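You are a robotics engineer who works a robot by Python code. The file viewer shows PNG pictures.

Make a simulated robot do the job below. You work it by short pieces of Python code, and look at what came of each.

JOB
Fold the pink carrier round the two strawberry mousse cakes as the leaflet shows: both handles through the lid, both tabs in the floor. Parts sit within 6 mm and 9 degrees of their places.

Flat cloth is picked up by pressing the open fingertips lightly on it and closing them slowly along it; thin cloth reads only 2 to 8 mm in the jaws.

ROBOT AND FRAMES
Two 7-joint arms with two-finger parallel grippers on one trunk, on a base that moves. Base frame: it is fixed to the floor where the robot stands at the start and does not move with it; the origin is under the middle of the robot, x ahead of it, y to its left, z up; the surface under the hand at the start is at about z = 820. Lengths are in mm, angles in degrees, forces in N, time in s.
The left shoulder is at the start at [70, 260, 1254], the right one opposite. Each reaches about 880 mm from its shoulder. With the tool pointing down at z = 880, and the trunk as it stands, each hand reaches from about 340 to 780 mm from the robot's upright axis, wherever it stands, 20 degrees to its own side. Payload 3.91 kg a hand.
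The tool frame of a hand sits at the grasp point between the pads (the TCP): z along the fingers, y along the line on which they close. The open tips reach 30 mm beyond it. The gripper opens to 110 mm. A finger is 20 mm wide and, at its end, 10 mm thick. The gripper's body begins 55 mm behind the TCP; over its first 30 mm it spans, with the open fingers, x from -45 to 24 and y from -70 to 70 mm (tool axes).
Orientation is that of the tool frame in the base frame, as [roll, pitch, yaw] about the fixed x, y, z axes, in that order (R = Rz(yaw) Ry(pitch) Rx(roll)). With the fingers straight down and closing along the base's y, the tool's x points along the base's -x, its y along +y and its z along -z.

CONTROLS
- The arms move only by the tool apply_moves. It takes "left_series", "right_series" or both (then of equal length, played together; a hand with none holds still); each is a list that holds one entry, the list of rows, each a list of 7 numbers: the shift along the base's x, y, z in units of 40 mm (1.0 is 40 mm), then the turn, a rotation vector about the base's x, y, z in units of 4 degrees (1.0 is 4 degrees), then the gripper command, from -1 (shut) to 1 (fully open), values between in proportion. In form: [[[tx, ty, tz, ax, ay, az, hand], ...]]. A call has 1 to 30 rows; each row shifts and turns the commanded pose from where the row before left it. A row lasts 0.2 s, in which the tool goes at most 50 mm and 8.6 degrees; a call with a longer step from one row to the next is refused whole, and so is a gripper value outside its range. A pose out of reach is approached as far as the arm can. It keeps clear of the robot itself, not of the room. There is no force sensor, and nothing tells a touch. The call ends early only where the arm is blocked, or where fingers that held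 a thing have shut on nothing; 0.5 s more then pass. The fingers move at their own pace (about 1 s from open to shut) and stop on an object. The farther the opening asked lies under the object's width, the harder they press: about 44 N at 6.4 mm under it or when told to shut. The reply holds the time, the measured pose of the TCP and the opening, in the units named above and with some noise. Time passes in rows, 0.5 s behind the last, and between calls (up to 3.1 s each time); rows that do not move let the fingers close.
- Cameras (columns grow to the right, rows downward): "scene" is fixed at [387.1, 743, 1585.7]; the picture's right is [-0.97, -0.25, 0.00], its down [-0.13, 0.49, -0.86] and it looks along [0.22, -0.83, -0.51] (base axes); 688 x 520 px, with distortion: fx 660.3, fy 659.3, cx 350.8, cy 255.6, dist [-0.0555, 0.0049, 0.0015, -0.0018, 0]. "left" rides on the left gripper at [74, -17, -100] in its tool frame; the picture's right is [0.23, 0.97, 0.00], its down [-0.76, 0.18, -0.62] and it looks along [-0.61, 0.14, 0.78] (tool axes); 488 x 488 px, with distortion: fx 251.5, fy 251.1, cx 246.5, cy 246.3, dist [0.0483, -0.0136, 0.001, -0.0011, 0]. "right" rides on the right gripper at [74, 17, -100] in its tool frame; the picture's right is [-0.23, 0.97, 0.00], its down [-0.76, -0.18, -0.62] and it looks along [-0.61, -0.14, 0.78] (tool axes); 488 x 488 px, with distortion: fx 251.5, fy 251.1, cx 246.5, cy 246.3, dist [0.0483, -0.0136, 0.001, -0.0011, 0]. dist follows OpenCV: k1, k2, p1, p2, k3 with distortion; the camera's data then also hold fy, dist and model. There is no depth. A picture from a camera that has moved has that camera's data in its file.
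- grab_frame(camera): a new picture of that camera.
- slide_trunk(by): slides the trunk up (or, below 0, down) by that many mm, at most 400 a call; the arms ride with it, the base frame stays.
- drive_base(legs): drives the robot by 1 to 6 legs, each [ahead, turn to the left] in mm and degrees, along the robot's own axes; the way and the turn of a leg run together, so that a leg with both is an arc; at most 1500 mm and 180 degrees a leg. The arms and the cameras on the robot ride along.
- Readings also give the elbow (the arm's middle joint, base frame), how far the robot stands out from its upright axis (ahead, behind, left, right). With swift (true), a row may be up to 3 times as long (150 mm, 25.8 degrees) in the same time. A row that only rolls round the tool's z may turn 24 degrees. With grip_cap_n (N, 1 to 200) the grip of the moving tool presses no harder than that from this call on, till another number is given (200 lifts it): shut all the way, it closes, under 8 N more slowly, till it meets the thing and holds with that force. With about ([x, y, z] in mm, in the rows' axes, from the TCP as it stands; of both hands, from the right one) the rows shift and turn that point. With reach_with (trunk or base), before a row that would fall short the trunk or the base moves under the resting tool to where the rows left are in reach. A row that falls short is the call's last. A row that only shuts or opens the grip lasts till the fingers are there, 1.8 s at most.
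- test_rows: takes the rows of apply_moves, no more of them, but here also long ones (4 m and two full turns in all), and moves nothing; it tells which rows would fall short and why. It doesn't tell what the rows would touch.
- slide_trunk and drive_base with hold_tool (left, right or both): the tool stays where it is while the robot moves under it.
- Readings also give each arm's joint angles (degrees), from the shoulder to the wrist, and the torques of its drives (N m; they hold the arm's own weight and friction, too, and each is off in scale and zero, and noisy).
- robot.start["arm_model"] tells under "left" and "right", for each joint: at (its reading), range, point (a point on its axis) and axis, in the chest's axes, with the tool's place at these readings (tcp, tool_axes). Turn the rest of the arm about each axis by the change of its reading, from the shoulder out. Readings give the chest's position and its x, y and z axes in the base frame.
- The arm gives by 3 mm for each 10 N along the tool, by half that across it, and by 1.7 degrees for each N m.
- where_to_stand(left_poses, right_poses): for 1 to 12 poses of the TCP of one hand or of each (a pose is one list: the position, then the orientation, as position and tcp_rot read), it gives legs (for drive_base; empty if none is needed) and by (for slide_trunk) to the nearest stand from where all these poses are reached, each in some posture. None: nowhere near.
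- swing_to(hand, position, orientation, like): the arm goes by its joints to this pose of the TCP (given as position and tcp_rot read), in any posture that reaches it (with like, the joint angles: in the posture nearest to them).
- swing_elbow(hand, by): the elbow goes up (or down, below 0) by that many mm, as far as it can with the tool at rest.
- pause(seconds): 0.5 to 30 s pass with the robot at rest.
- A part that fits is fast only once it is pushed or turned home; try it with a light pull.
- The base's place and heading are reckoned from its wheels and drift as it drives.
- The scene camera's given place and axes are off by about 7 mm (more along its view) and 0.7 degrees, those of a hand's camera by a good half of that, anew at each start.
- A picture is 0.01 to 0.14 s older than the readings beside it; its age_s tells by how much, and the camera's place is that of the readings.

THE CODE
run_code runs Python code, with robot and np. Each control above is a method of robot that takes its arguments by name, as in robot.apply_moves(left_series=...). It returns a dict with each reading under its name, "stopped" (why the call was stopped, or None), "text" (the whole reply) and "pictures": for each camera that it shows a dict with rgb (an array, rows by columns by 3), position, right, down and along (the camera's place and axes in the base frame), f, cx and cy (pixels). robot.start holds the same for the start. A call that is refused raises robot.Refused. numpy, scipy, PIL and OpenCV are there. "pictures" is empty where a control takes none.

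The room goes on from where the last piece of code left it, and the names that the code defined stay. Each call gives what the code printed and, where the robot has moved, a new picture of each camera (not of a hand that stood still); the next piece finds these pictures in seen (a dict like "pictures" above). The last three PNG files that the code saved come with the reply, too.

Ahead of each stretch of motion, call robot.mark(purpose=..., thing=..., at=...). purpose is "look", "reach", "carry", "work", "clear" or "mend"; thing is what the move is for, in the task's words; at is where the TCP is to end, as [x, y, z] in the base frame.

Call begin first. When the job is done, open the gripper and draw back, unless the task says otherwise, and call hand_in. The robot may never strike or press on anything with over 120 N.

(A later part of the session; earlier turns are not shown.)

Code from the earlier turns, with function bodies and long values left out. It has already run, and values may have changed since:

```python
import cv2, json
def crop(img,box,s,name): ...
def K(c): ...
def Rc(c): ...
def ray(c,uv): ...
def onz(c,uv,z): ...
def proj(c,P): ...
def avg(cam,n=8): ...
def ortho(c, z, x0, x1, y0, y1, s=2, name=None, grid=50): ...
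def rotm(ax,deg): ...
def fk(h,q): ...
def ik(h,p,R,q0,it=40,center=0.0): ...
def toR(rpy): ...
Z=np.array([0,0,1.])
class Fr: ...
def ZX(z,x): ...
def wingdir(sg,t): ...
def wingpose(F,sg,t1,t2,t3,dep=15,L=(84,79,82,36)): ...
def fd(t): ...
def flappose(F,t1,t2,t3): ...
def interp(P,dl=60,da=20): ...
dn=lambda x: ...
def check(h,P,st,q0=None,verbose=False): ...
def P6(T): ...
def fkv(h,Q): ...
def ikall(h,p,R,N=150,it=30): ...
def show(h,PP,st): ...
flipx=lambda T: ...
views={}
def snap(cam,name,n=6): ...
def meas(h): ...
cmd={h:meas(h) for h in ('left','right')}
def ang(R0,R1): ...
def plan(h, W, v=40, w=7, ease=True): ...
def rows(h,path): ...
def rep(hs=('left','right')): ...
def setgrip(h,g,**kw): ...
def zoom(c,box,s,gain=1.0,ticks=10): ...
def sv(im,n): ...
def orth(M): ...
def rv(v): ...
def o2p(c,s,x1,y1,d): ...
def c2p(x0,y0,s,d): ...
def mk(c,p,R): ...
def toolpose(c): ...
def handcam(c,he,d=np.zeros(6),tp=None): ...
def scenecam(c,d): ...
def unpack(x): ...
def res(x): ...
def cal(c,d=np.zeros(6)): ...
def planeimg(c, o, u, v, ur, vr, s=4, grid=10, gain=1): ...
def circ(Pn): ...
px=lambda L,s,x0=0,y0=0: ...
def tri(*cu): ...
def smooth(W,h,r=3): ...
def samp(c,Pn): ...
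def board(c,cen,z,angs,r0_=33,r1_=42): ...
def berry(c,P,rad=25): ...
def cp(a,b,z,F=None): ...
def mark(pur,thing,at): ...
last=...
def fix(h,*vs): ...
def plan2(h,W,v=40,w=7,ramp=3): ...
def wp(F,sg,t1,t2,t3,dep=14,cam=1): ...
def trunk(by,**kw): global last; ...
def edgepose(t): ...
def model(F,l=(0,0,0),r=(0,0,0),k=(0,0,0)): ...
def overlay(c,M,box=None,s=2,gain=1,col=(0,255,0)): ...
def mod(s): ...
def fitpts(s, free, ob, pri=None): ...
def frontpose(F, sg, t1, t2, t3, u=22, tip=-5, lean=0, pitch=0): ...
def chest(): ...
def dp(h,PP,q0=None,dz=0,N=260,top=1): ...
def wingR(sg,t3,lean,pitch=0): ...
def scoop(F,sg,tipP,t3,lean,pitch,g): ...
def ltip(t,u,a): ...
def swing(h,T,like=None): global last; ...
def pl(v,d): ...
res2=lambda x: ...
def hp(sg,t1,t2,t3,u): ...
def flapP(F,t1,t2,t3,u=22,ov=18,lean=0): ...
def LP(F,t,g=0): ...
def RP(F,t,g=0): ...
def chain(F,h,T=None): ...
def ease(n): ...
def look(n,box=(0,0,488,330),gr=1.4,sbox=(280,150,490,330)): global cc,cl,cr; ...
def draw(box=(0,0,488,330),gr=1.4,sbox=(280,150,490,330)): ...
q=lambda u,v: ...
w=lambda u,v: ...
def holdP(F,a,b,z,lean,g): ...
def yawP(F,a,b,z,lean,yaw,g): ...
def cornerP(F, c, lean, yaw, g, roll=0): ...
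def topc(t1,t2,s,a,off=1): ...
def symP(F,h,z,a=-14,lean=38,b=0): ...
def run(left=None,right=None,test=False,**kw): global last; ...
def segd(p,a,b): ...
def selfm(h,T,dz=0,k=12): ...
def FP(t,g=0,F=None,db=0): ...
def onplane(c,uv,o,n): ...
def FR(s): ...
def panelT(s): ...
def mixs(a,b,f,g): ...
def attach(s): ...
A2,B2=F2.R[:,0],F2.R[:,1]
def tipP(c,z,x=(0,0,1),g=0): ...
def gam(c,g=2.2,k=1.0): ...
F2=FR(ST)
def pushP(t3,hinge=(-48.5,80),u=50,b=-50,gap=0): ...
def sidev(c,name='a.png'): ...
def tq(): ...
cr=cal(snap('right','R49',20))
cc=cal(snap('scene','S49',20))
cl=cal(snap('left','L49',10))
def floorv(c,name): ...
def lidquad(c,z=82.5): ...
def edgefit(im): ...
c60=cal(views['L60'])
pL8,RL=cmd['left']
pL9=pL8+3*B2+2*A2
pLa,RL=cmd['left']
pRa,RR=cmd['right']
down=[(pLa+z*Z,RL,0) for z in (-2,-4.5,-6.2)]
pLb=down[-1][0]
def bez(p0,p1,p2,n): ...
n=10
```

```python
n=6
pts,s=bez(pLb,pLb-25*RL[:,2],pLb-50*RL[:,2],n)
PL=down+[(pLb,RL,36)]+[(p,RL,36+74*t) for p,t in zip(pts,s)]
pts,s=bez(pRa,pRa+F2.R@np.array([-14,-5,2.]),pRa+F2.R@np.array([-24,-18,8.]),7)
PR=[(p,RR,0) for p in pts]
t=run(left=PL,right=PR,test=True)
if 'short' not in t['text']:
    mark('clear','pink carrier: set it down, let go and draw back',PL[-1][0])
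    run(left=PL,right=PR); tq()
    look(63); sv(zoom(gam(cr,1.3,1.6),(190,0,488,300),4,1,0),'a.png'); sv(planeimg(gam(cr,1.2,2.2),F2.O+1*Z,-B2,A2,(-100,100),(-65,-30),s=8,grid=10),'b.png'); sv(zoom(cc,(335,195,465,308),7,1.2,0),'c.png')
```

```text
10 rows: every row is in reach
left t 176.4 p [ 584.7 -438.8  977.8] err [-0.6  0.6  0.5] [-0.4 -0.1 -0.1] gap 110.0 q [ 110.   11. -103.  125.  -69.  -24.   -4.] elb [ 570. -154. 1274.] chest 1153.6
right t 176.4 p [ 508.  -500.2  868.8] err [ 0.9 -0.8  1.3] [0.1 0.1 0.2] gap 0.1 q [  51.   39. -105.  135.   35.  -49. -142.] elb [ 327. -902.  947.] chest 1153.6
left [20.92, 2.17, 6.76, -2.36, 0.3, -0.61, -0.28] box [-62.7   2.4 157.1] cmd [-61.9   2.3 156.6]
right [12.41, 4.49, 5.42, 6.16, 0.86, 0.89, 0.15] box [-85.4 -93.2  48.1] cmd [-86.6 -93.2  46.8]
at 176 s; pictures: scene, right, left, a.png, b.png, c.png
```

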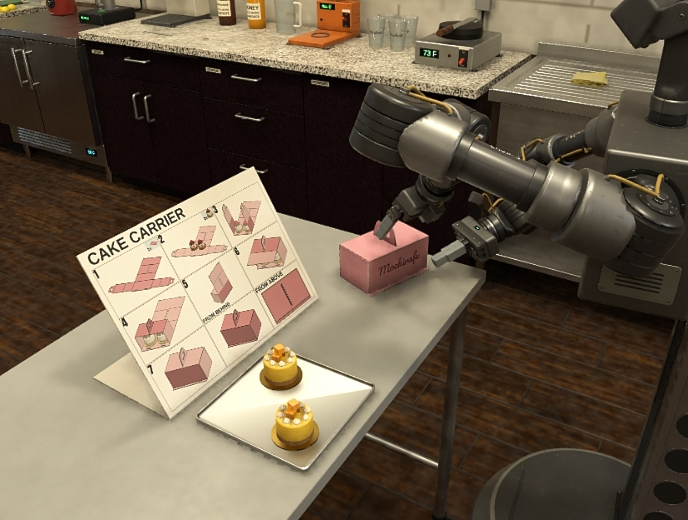

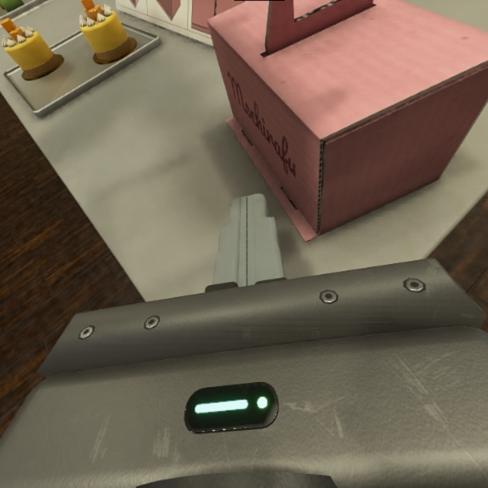

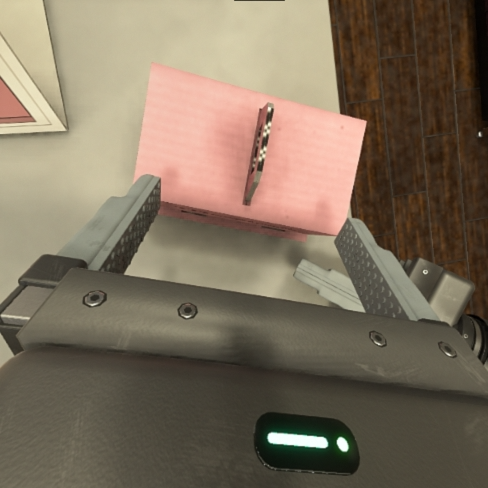

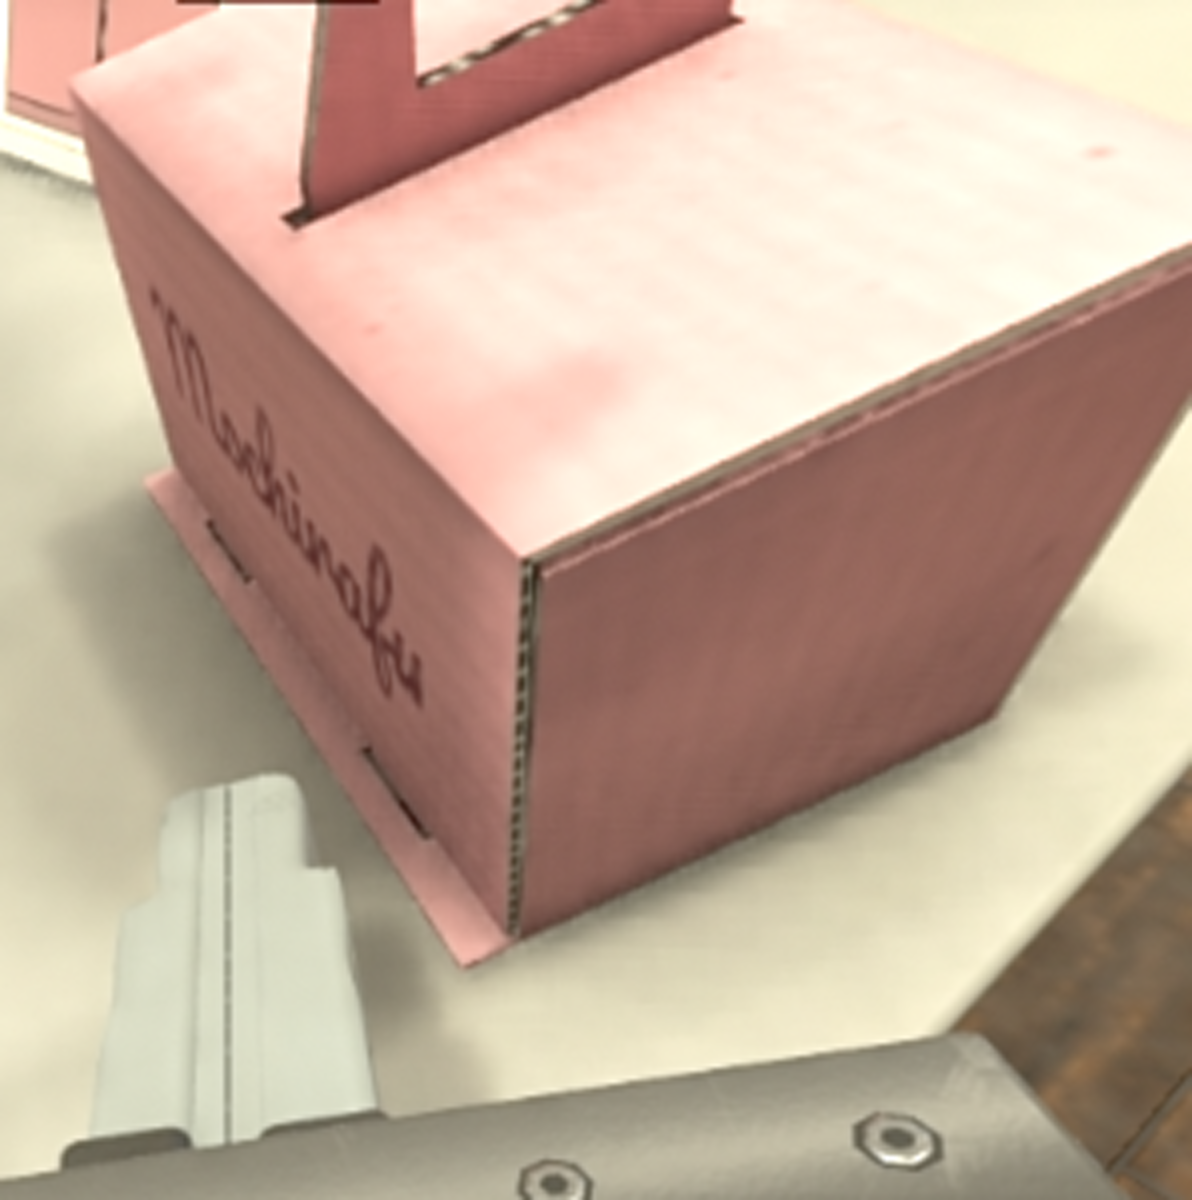

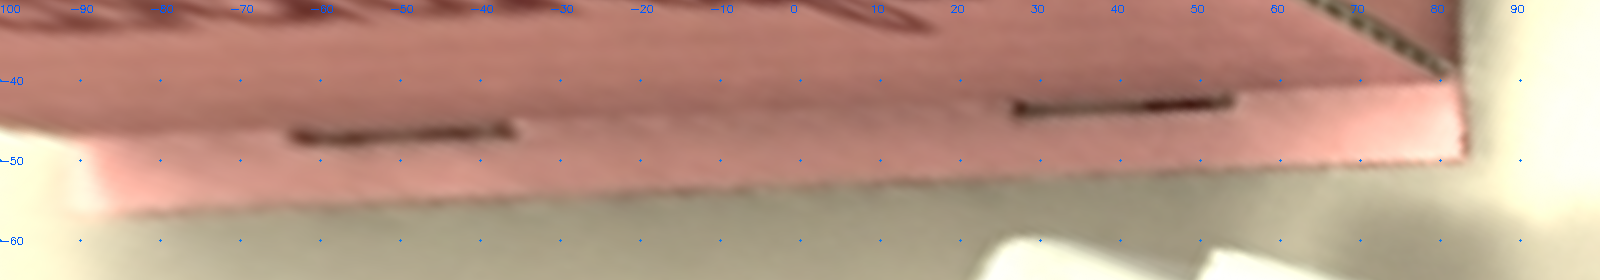

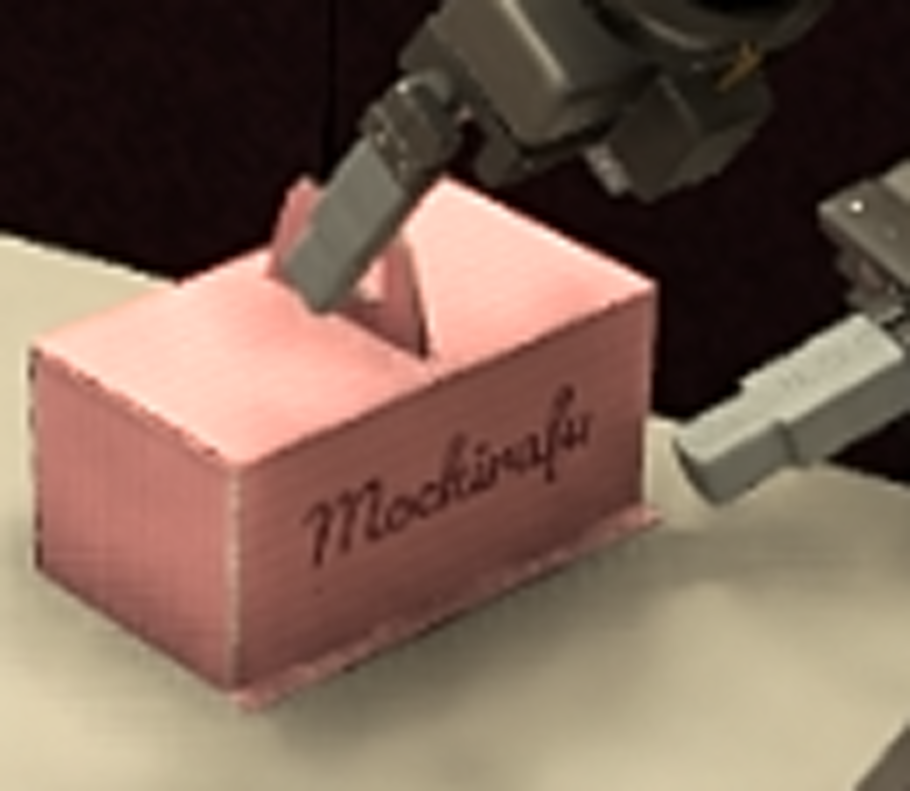

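```python
mark('clear','pink carrier: draw back',cmd['right'][0]+170*Z)
trunk(150)
pRc,_=cmd['right']
PR=[(pRc+z*Z,RR,g) for z,g in ((3,40),(9,80),(15,110),(19,110),(20,110))]
t=run(right=PR,test=True)
if 'short' in t['text']: PR=[(pRc,RR,110)]
run(right=PR)
look(64); sv(zoom(cc,(325,195,455,308),7,1.2,0),'a.png'); sv(zoom(cl,(150,0,400,250),4,1,0),'b.png')
s_0=np.asarray(robot.start['pictures']['scene']['rgb']); s_1=np.asarray(cc['rgb']).clip(0,255).astype(np.uint8)
sv(cv2.resize(np.hstack([s_0[150:490,60:400],s_1[150:490,60:400]]),None,fx=2.4,fy=2.4,interpolation=cv2.INTER_CUBIC),'c.png')
```

```text
None 149.60000000000014
left t 178.9 p [ 587.  -440.5 1127.1] err [ 1.7 -1.1 -0.2] [-0.3  0.1  0. ] gap 110.0 q [ 110.   11. -103.  125.  -69.  -24.   -4.] elb [ 568. -154. 1424.] chest 1303.2
right t 178.9 p [ 508.7 -500.4 1017.7] err [ 1.6 -1.   0.2] [0.2 0.1 0.2] gap 0.1 q [  51.   39. -105.  135.   35.  -49. -142.] elb [ 326. -900. 1100.] chest 1303.2
5 rows: every row is in reach
right t 180.3 p [ 508.  -498.4 1038.5] err [0.9 1.  1. ] [ 0.2  0.  -0. ] gap 110.1 q [  54.   39. -105.  138.   34.  -52. -140.] elb [ 337. -903. 1112.] chest 1303.2
at 180 s; pictures: scene, right, left, a.png, b.png, c.png
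```

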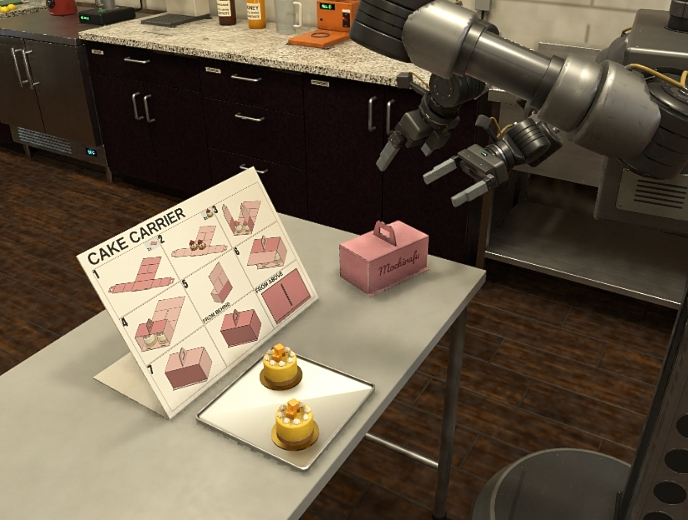

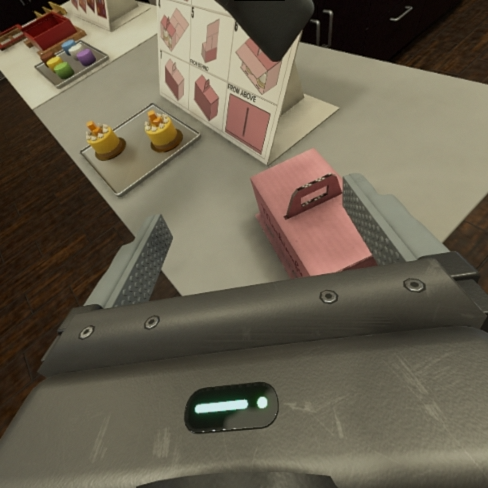

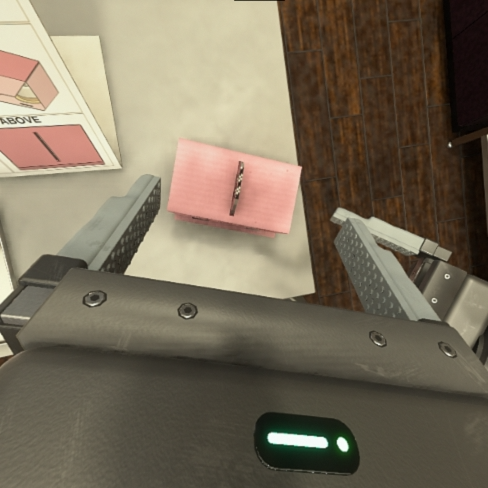

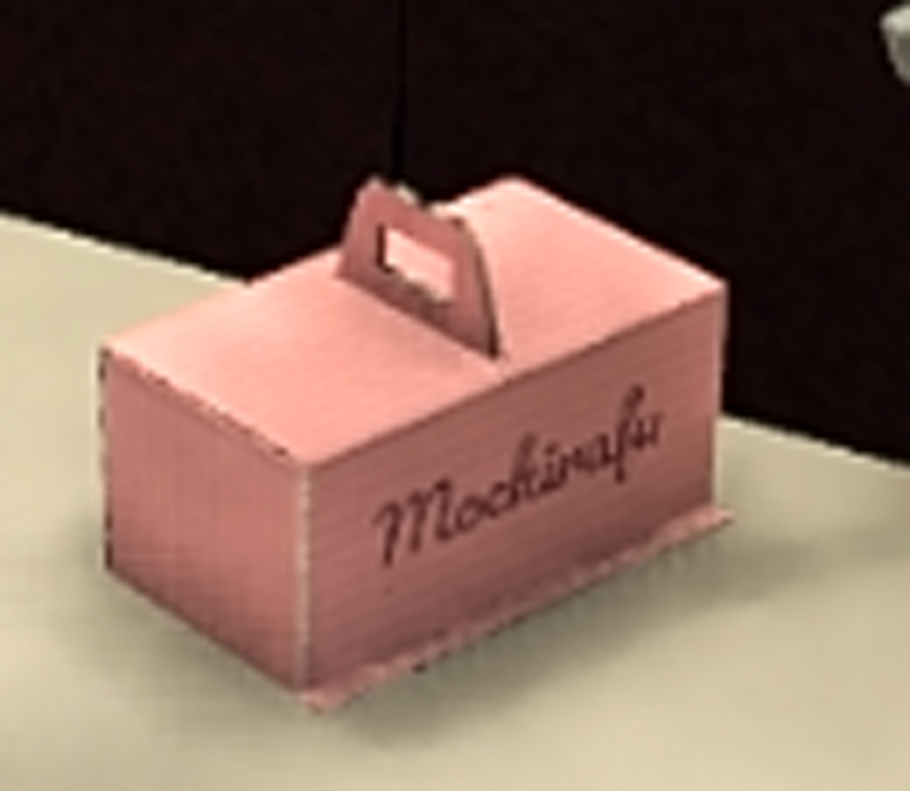

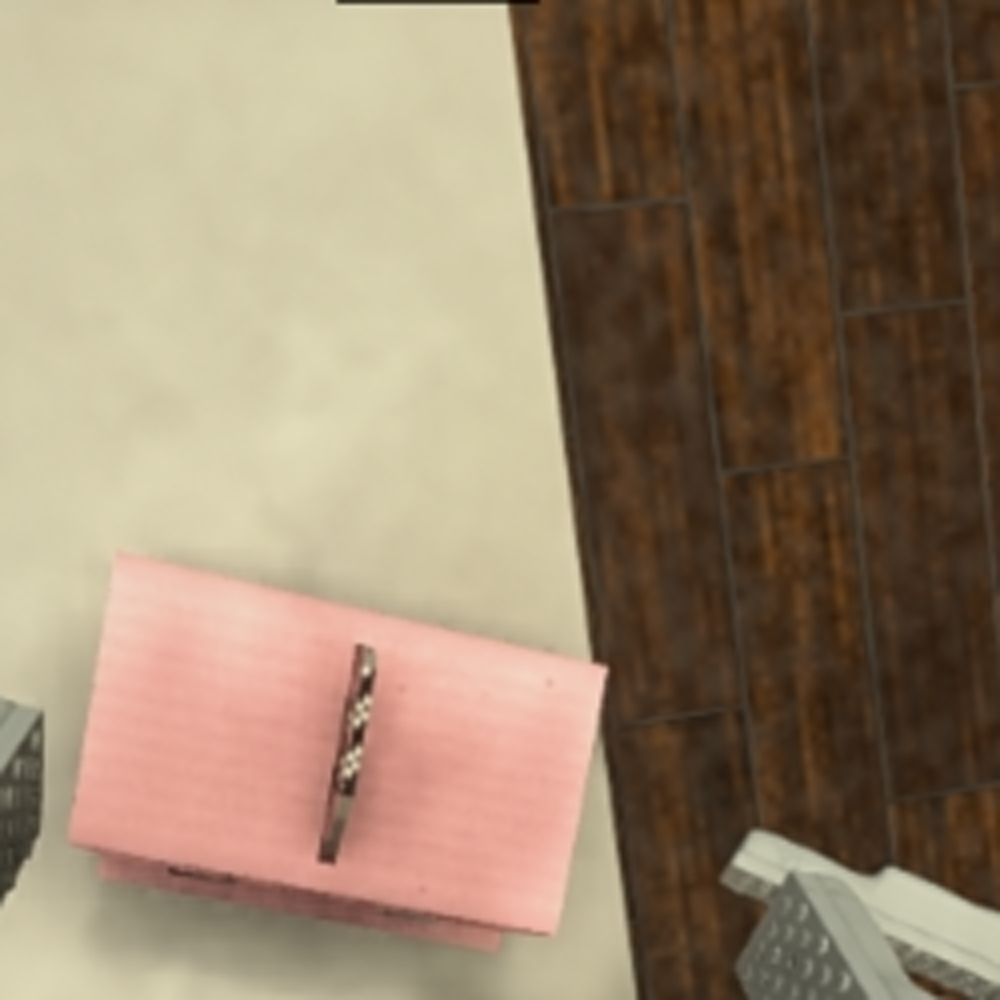

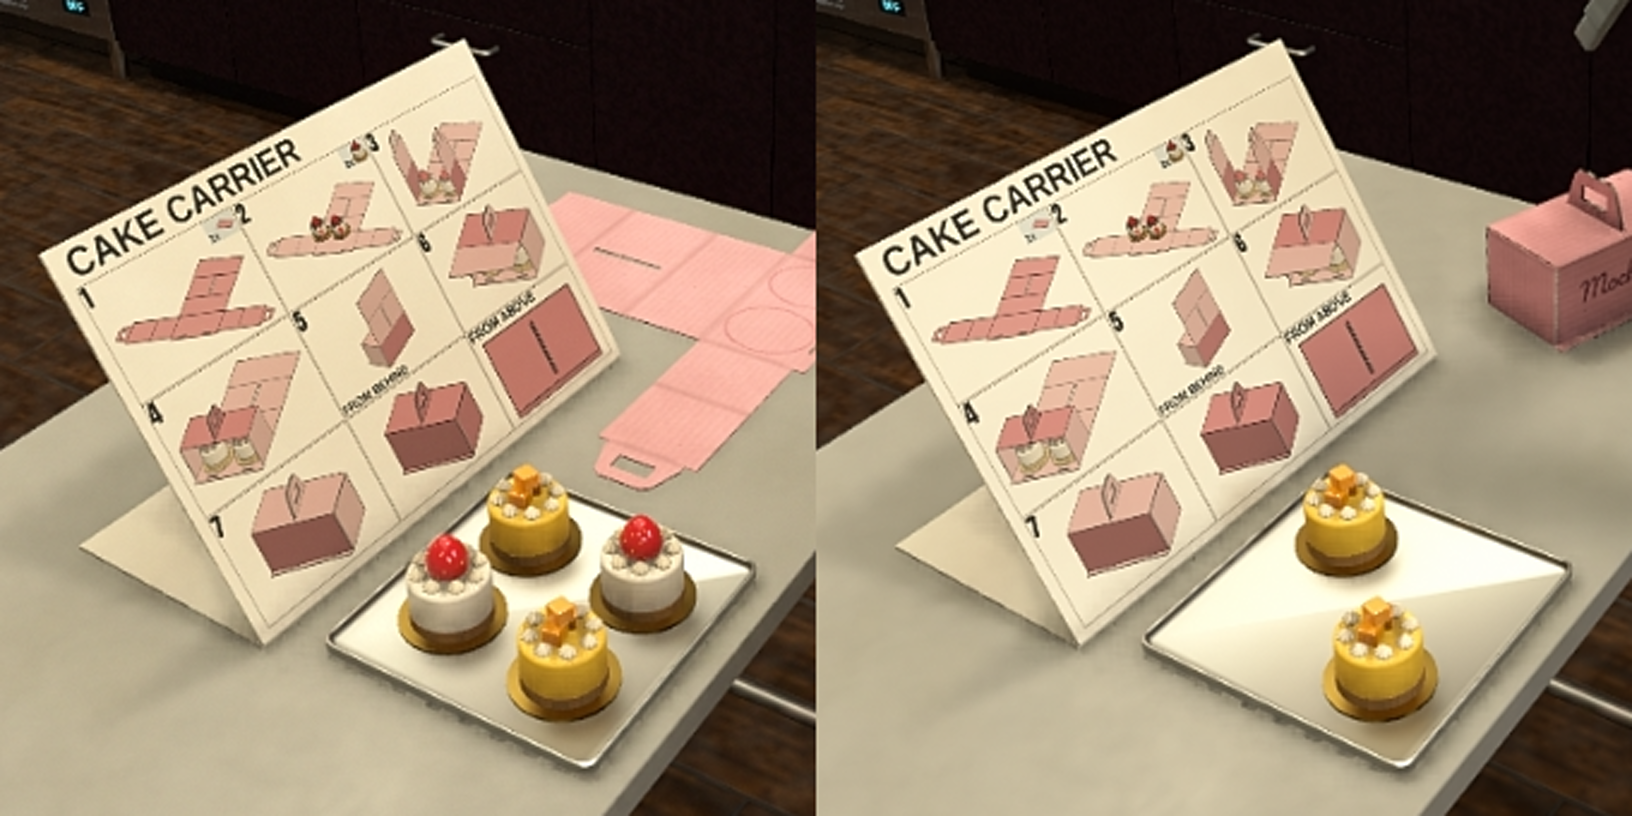

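Request:
hand_in()

```text
Handed in.
```

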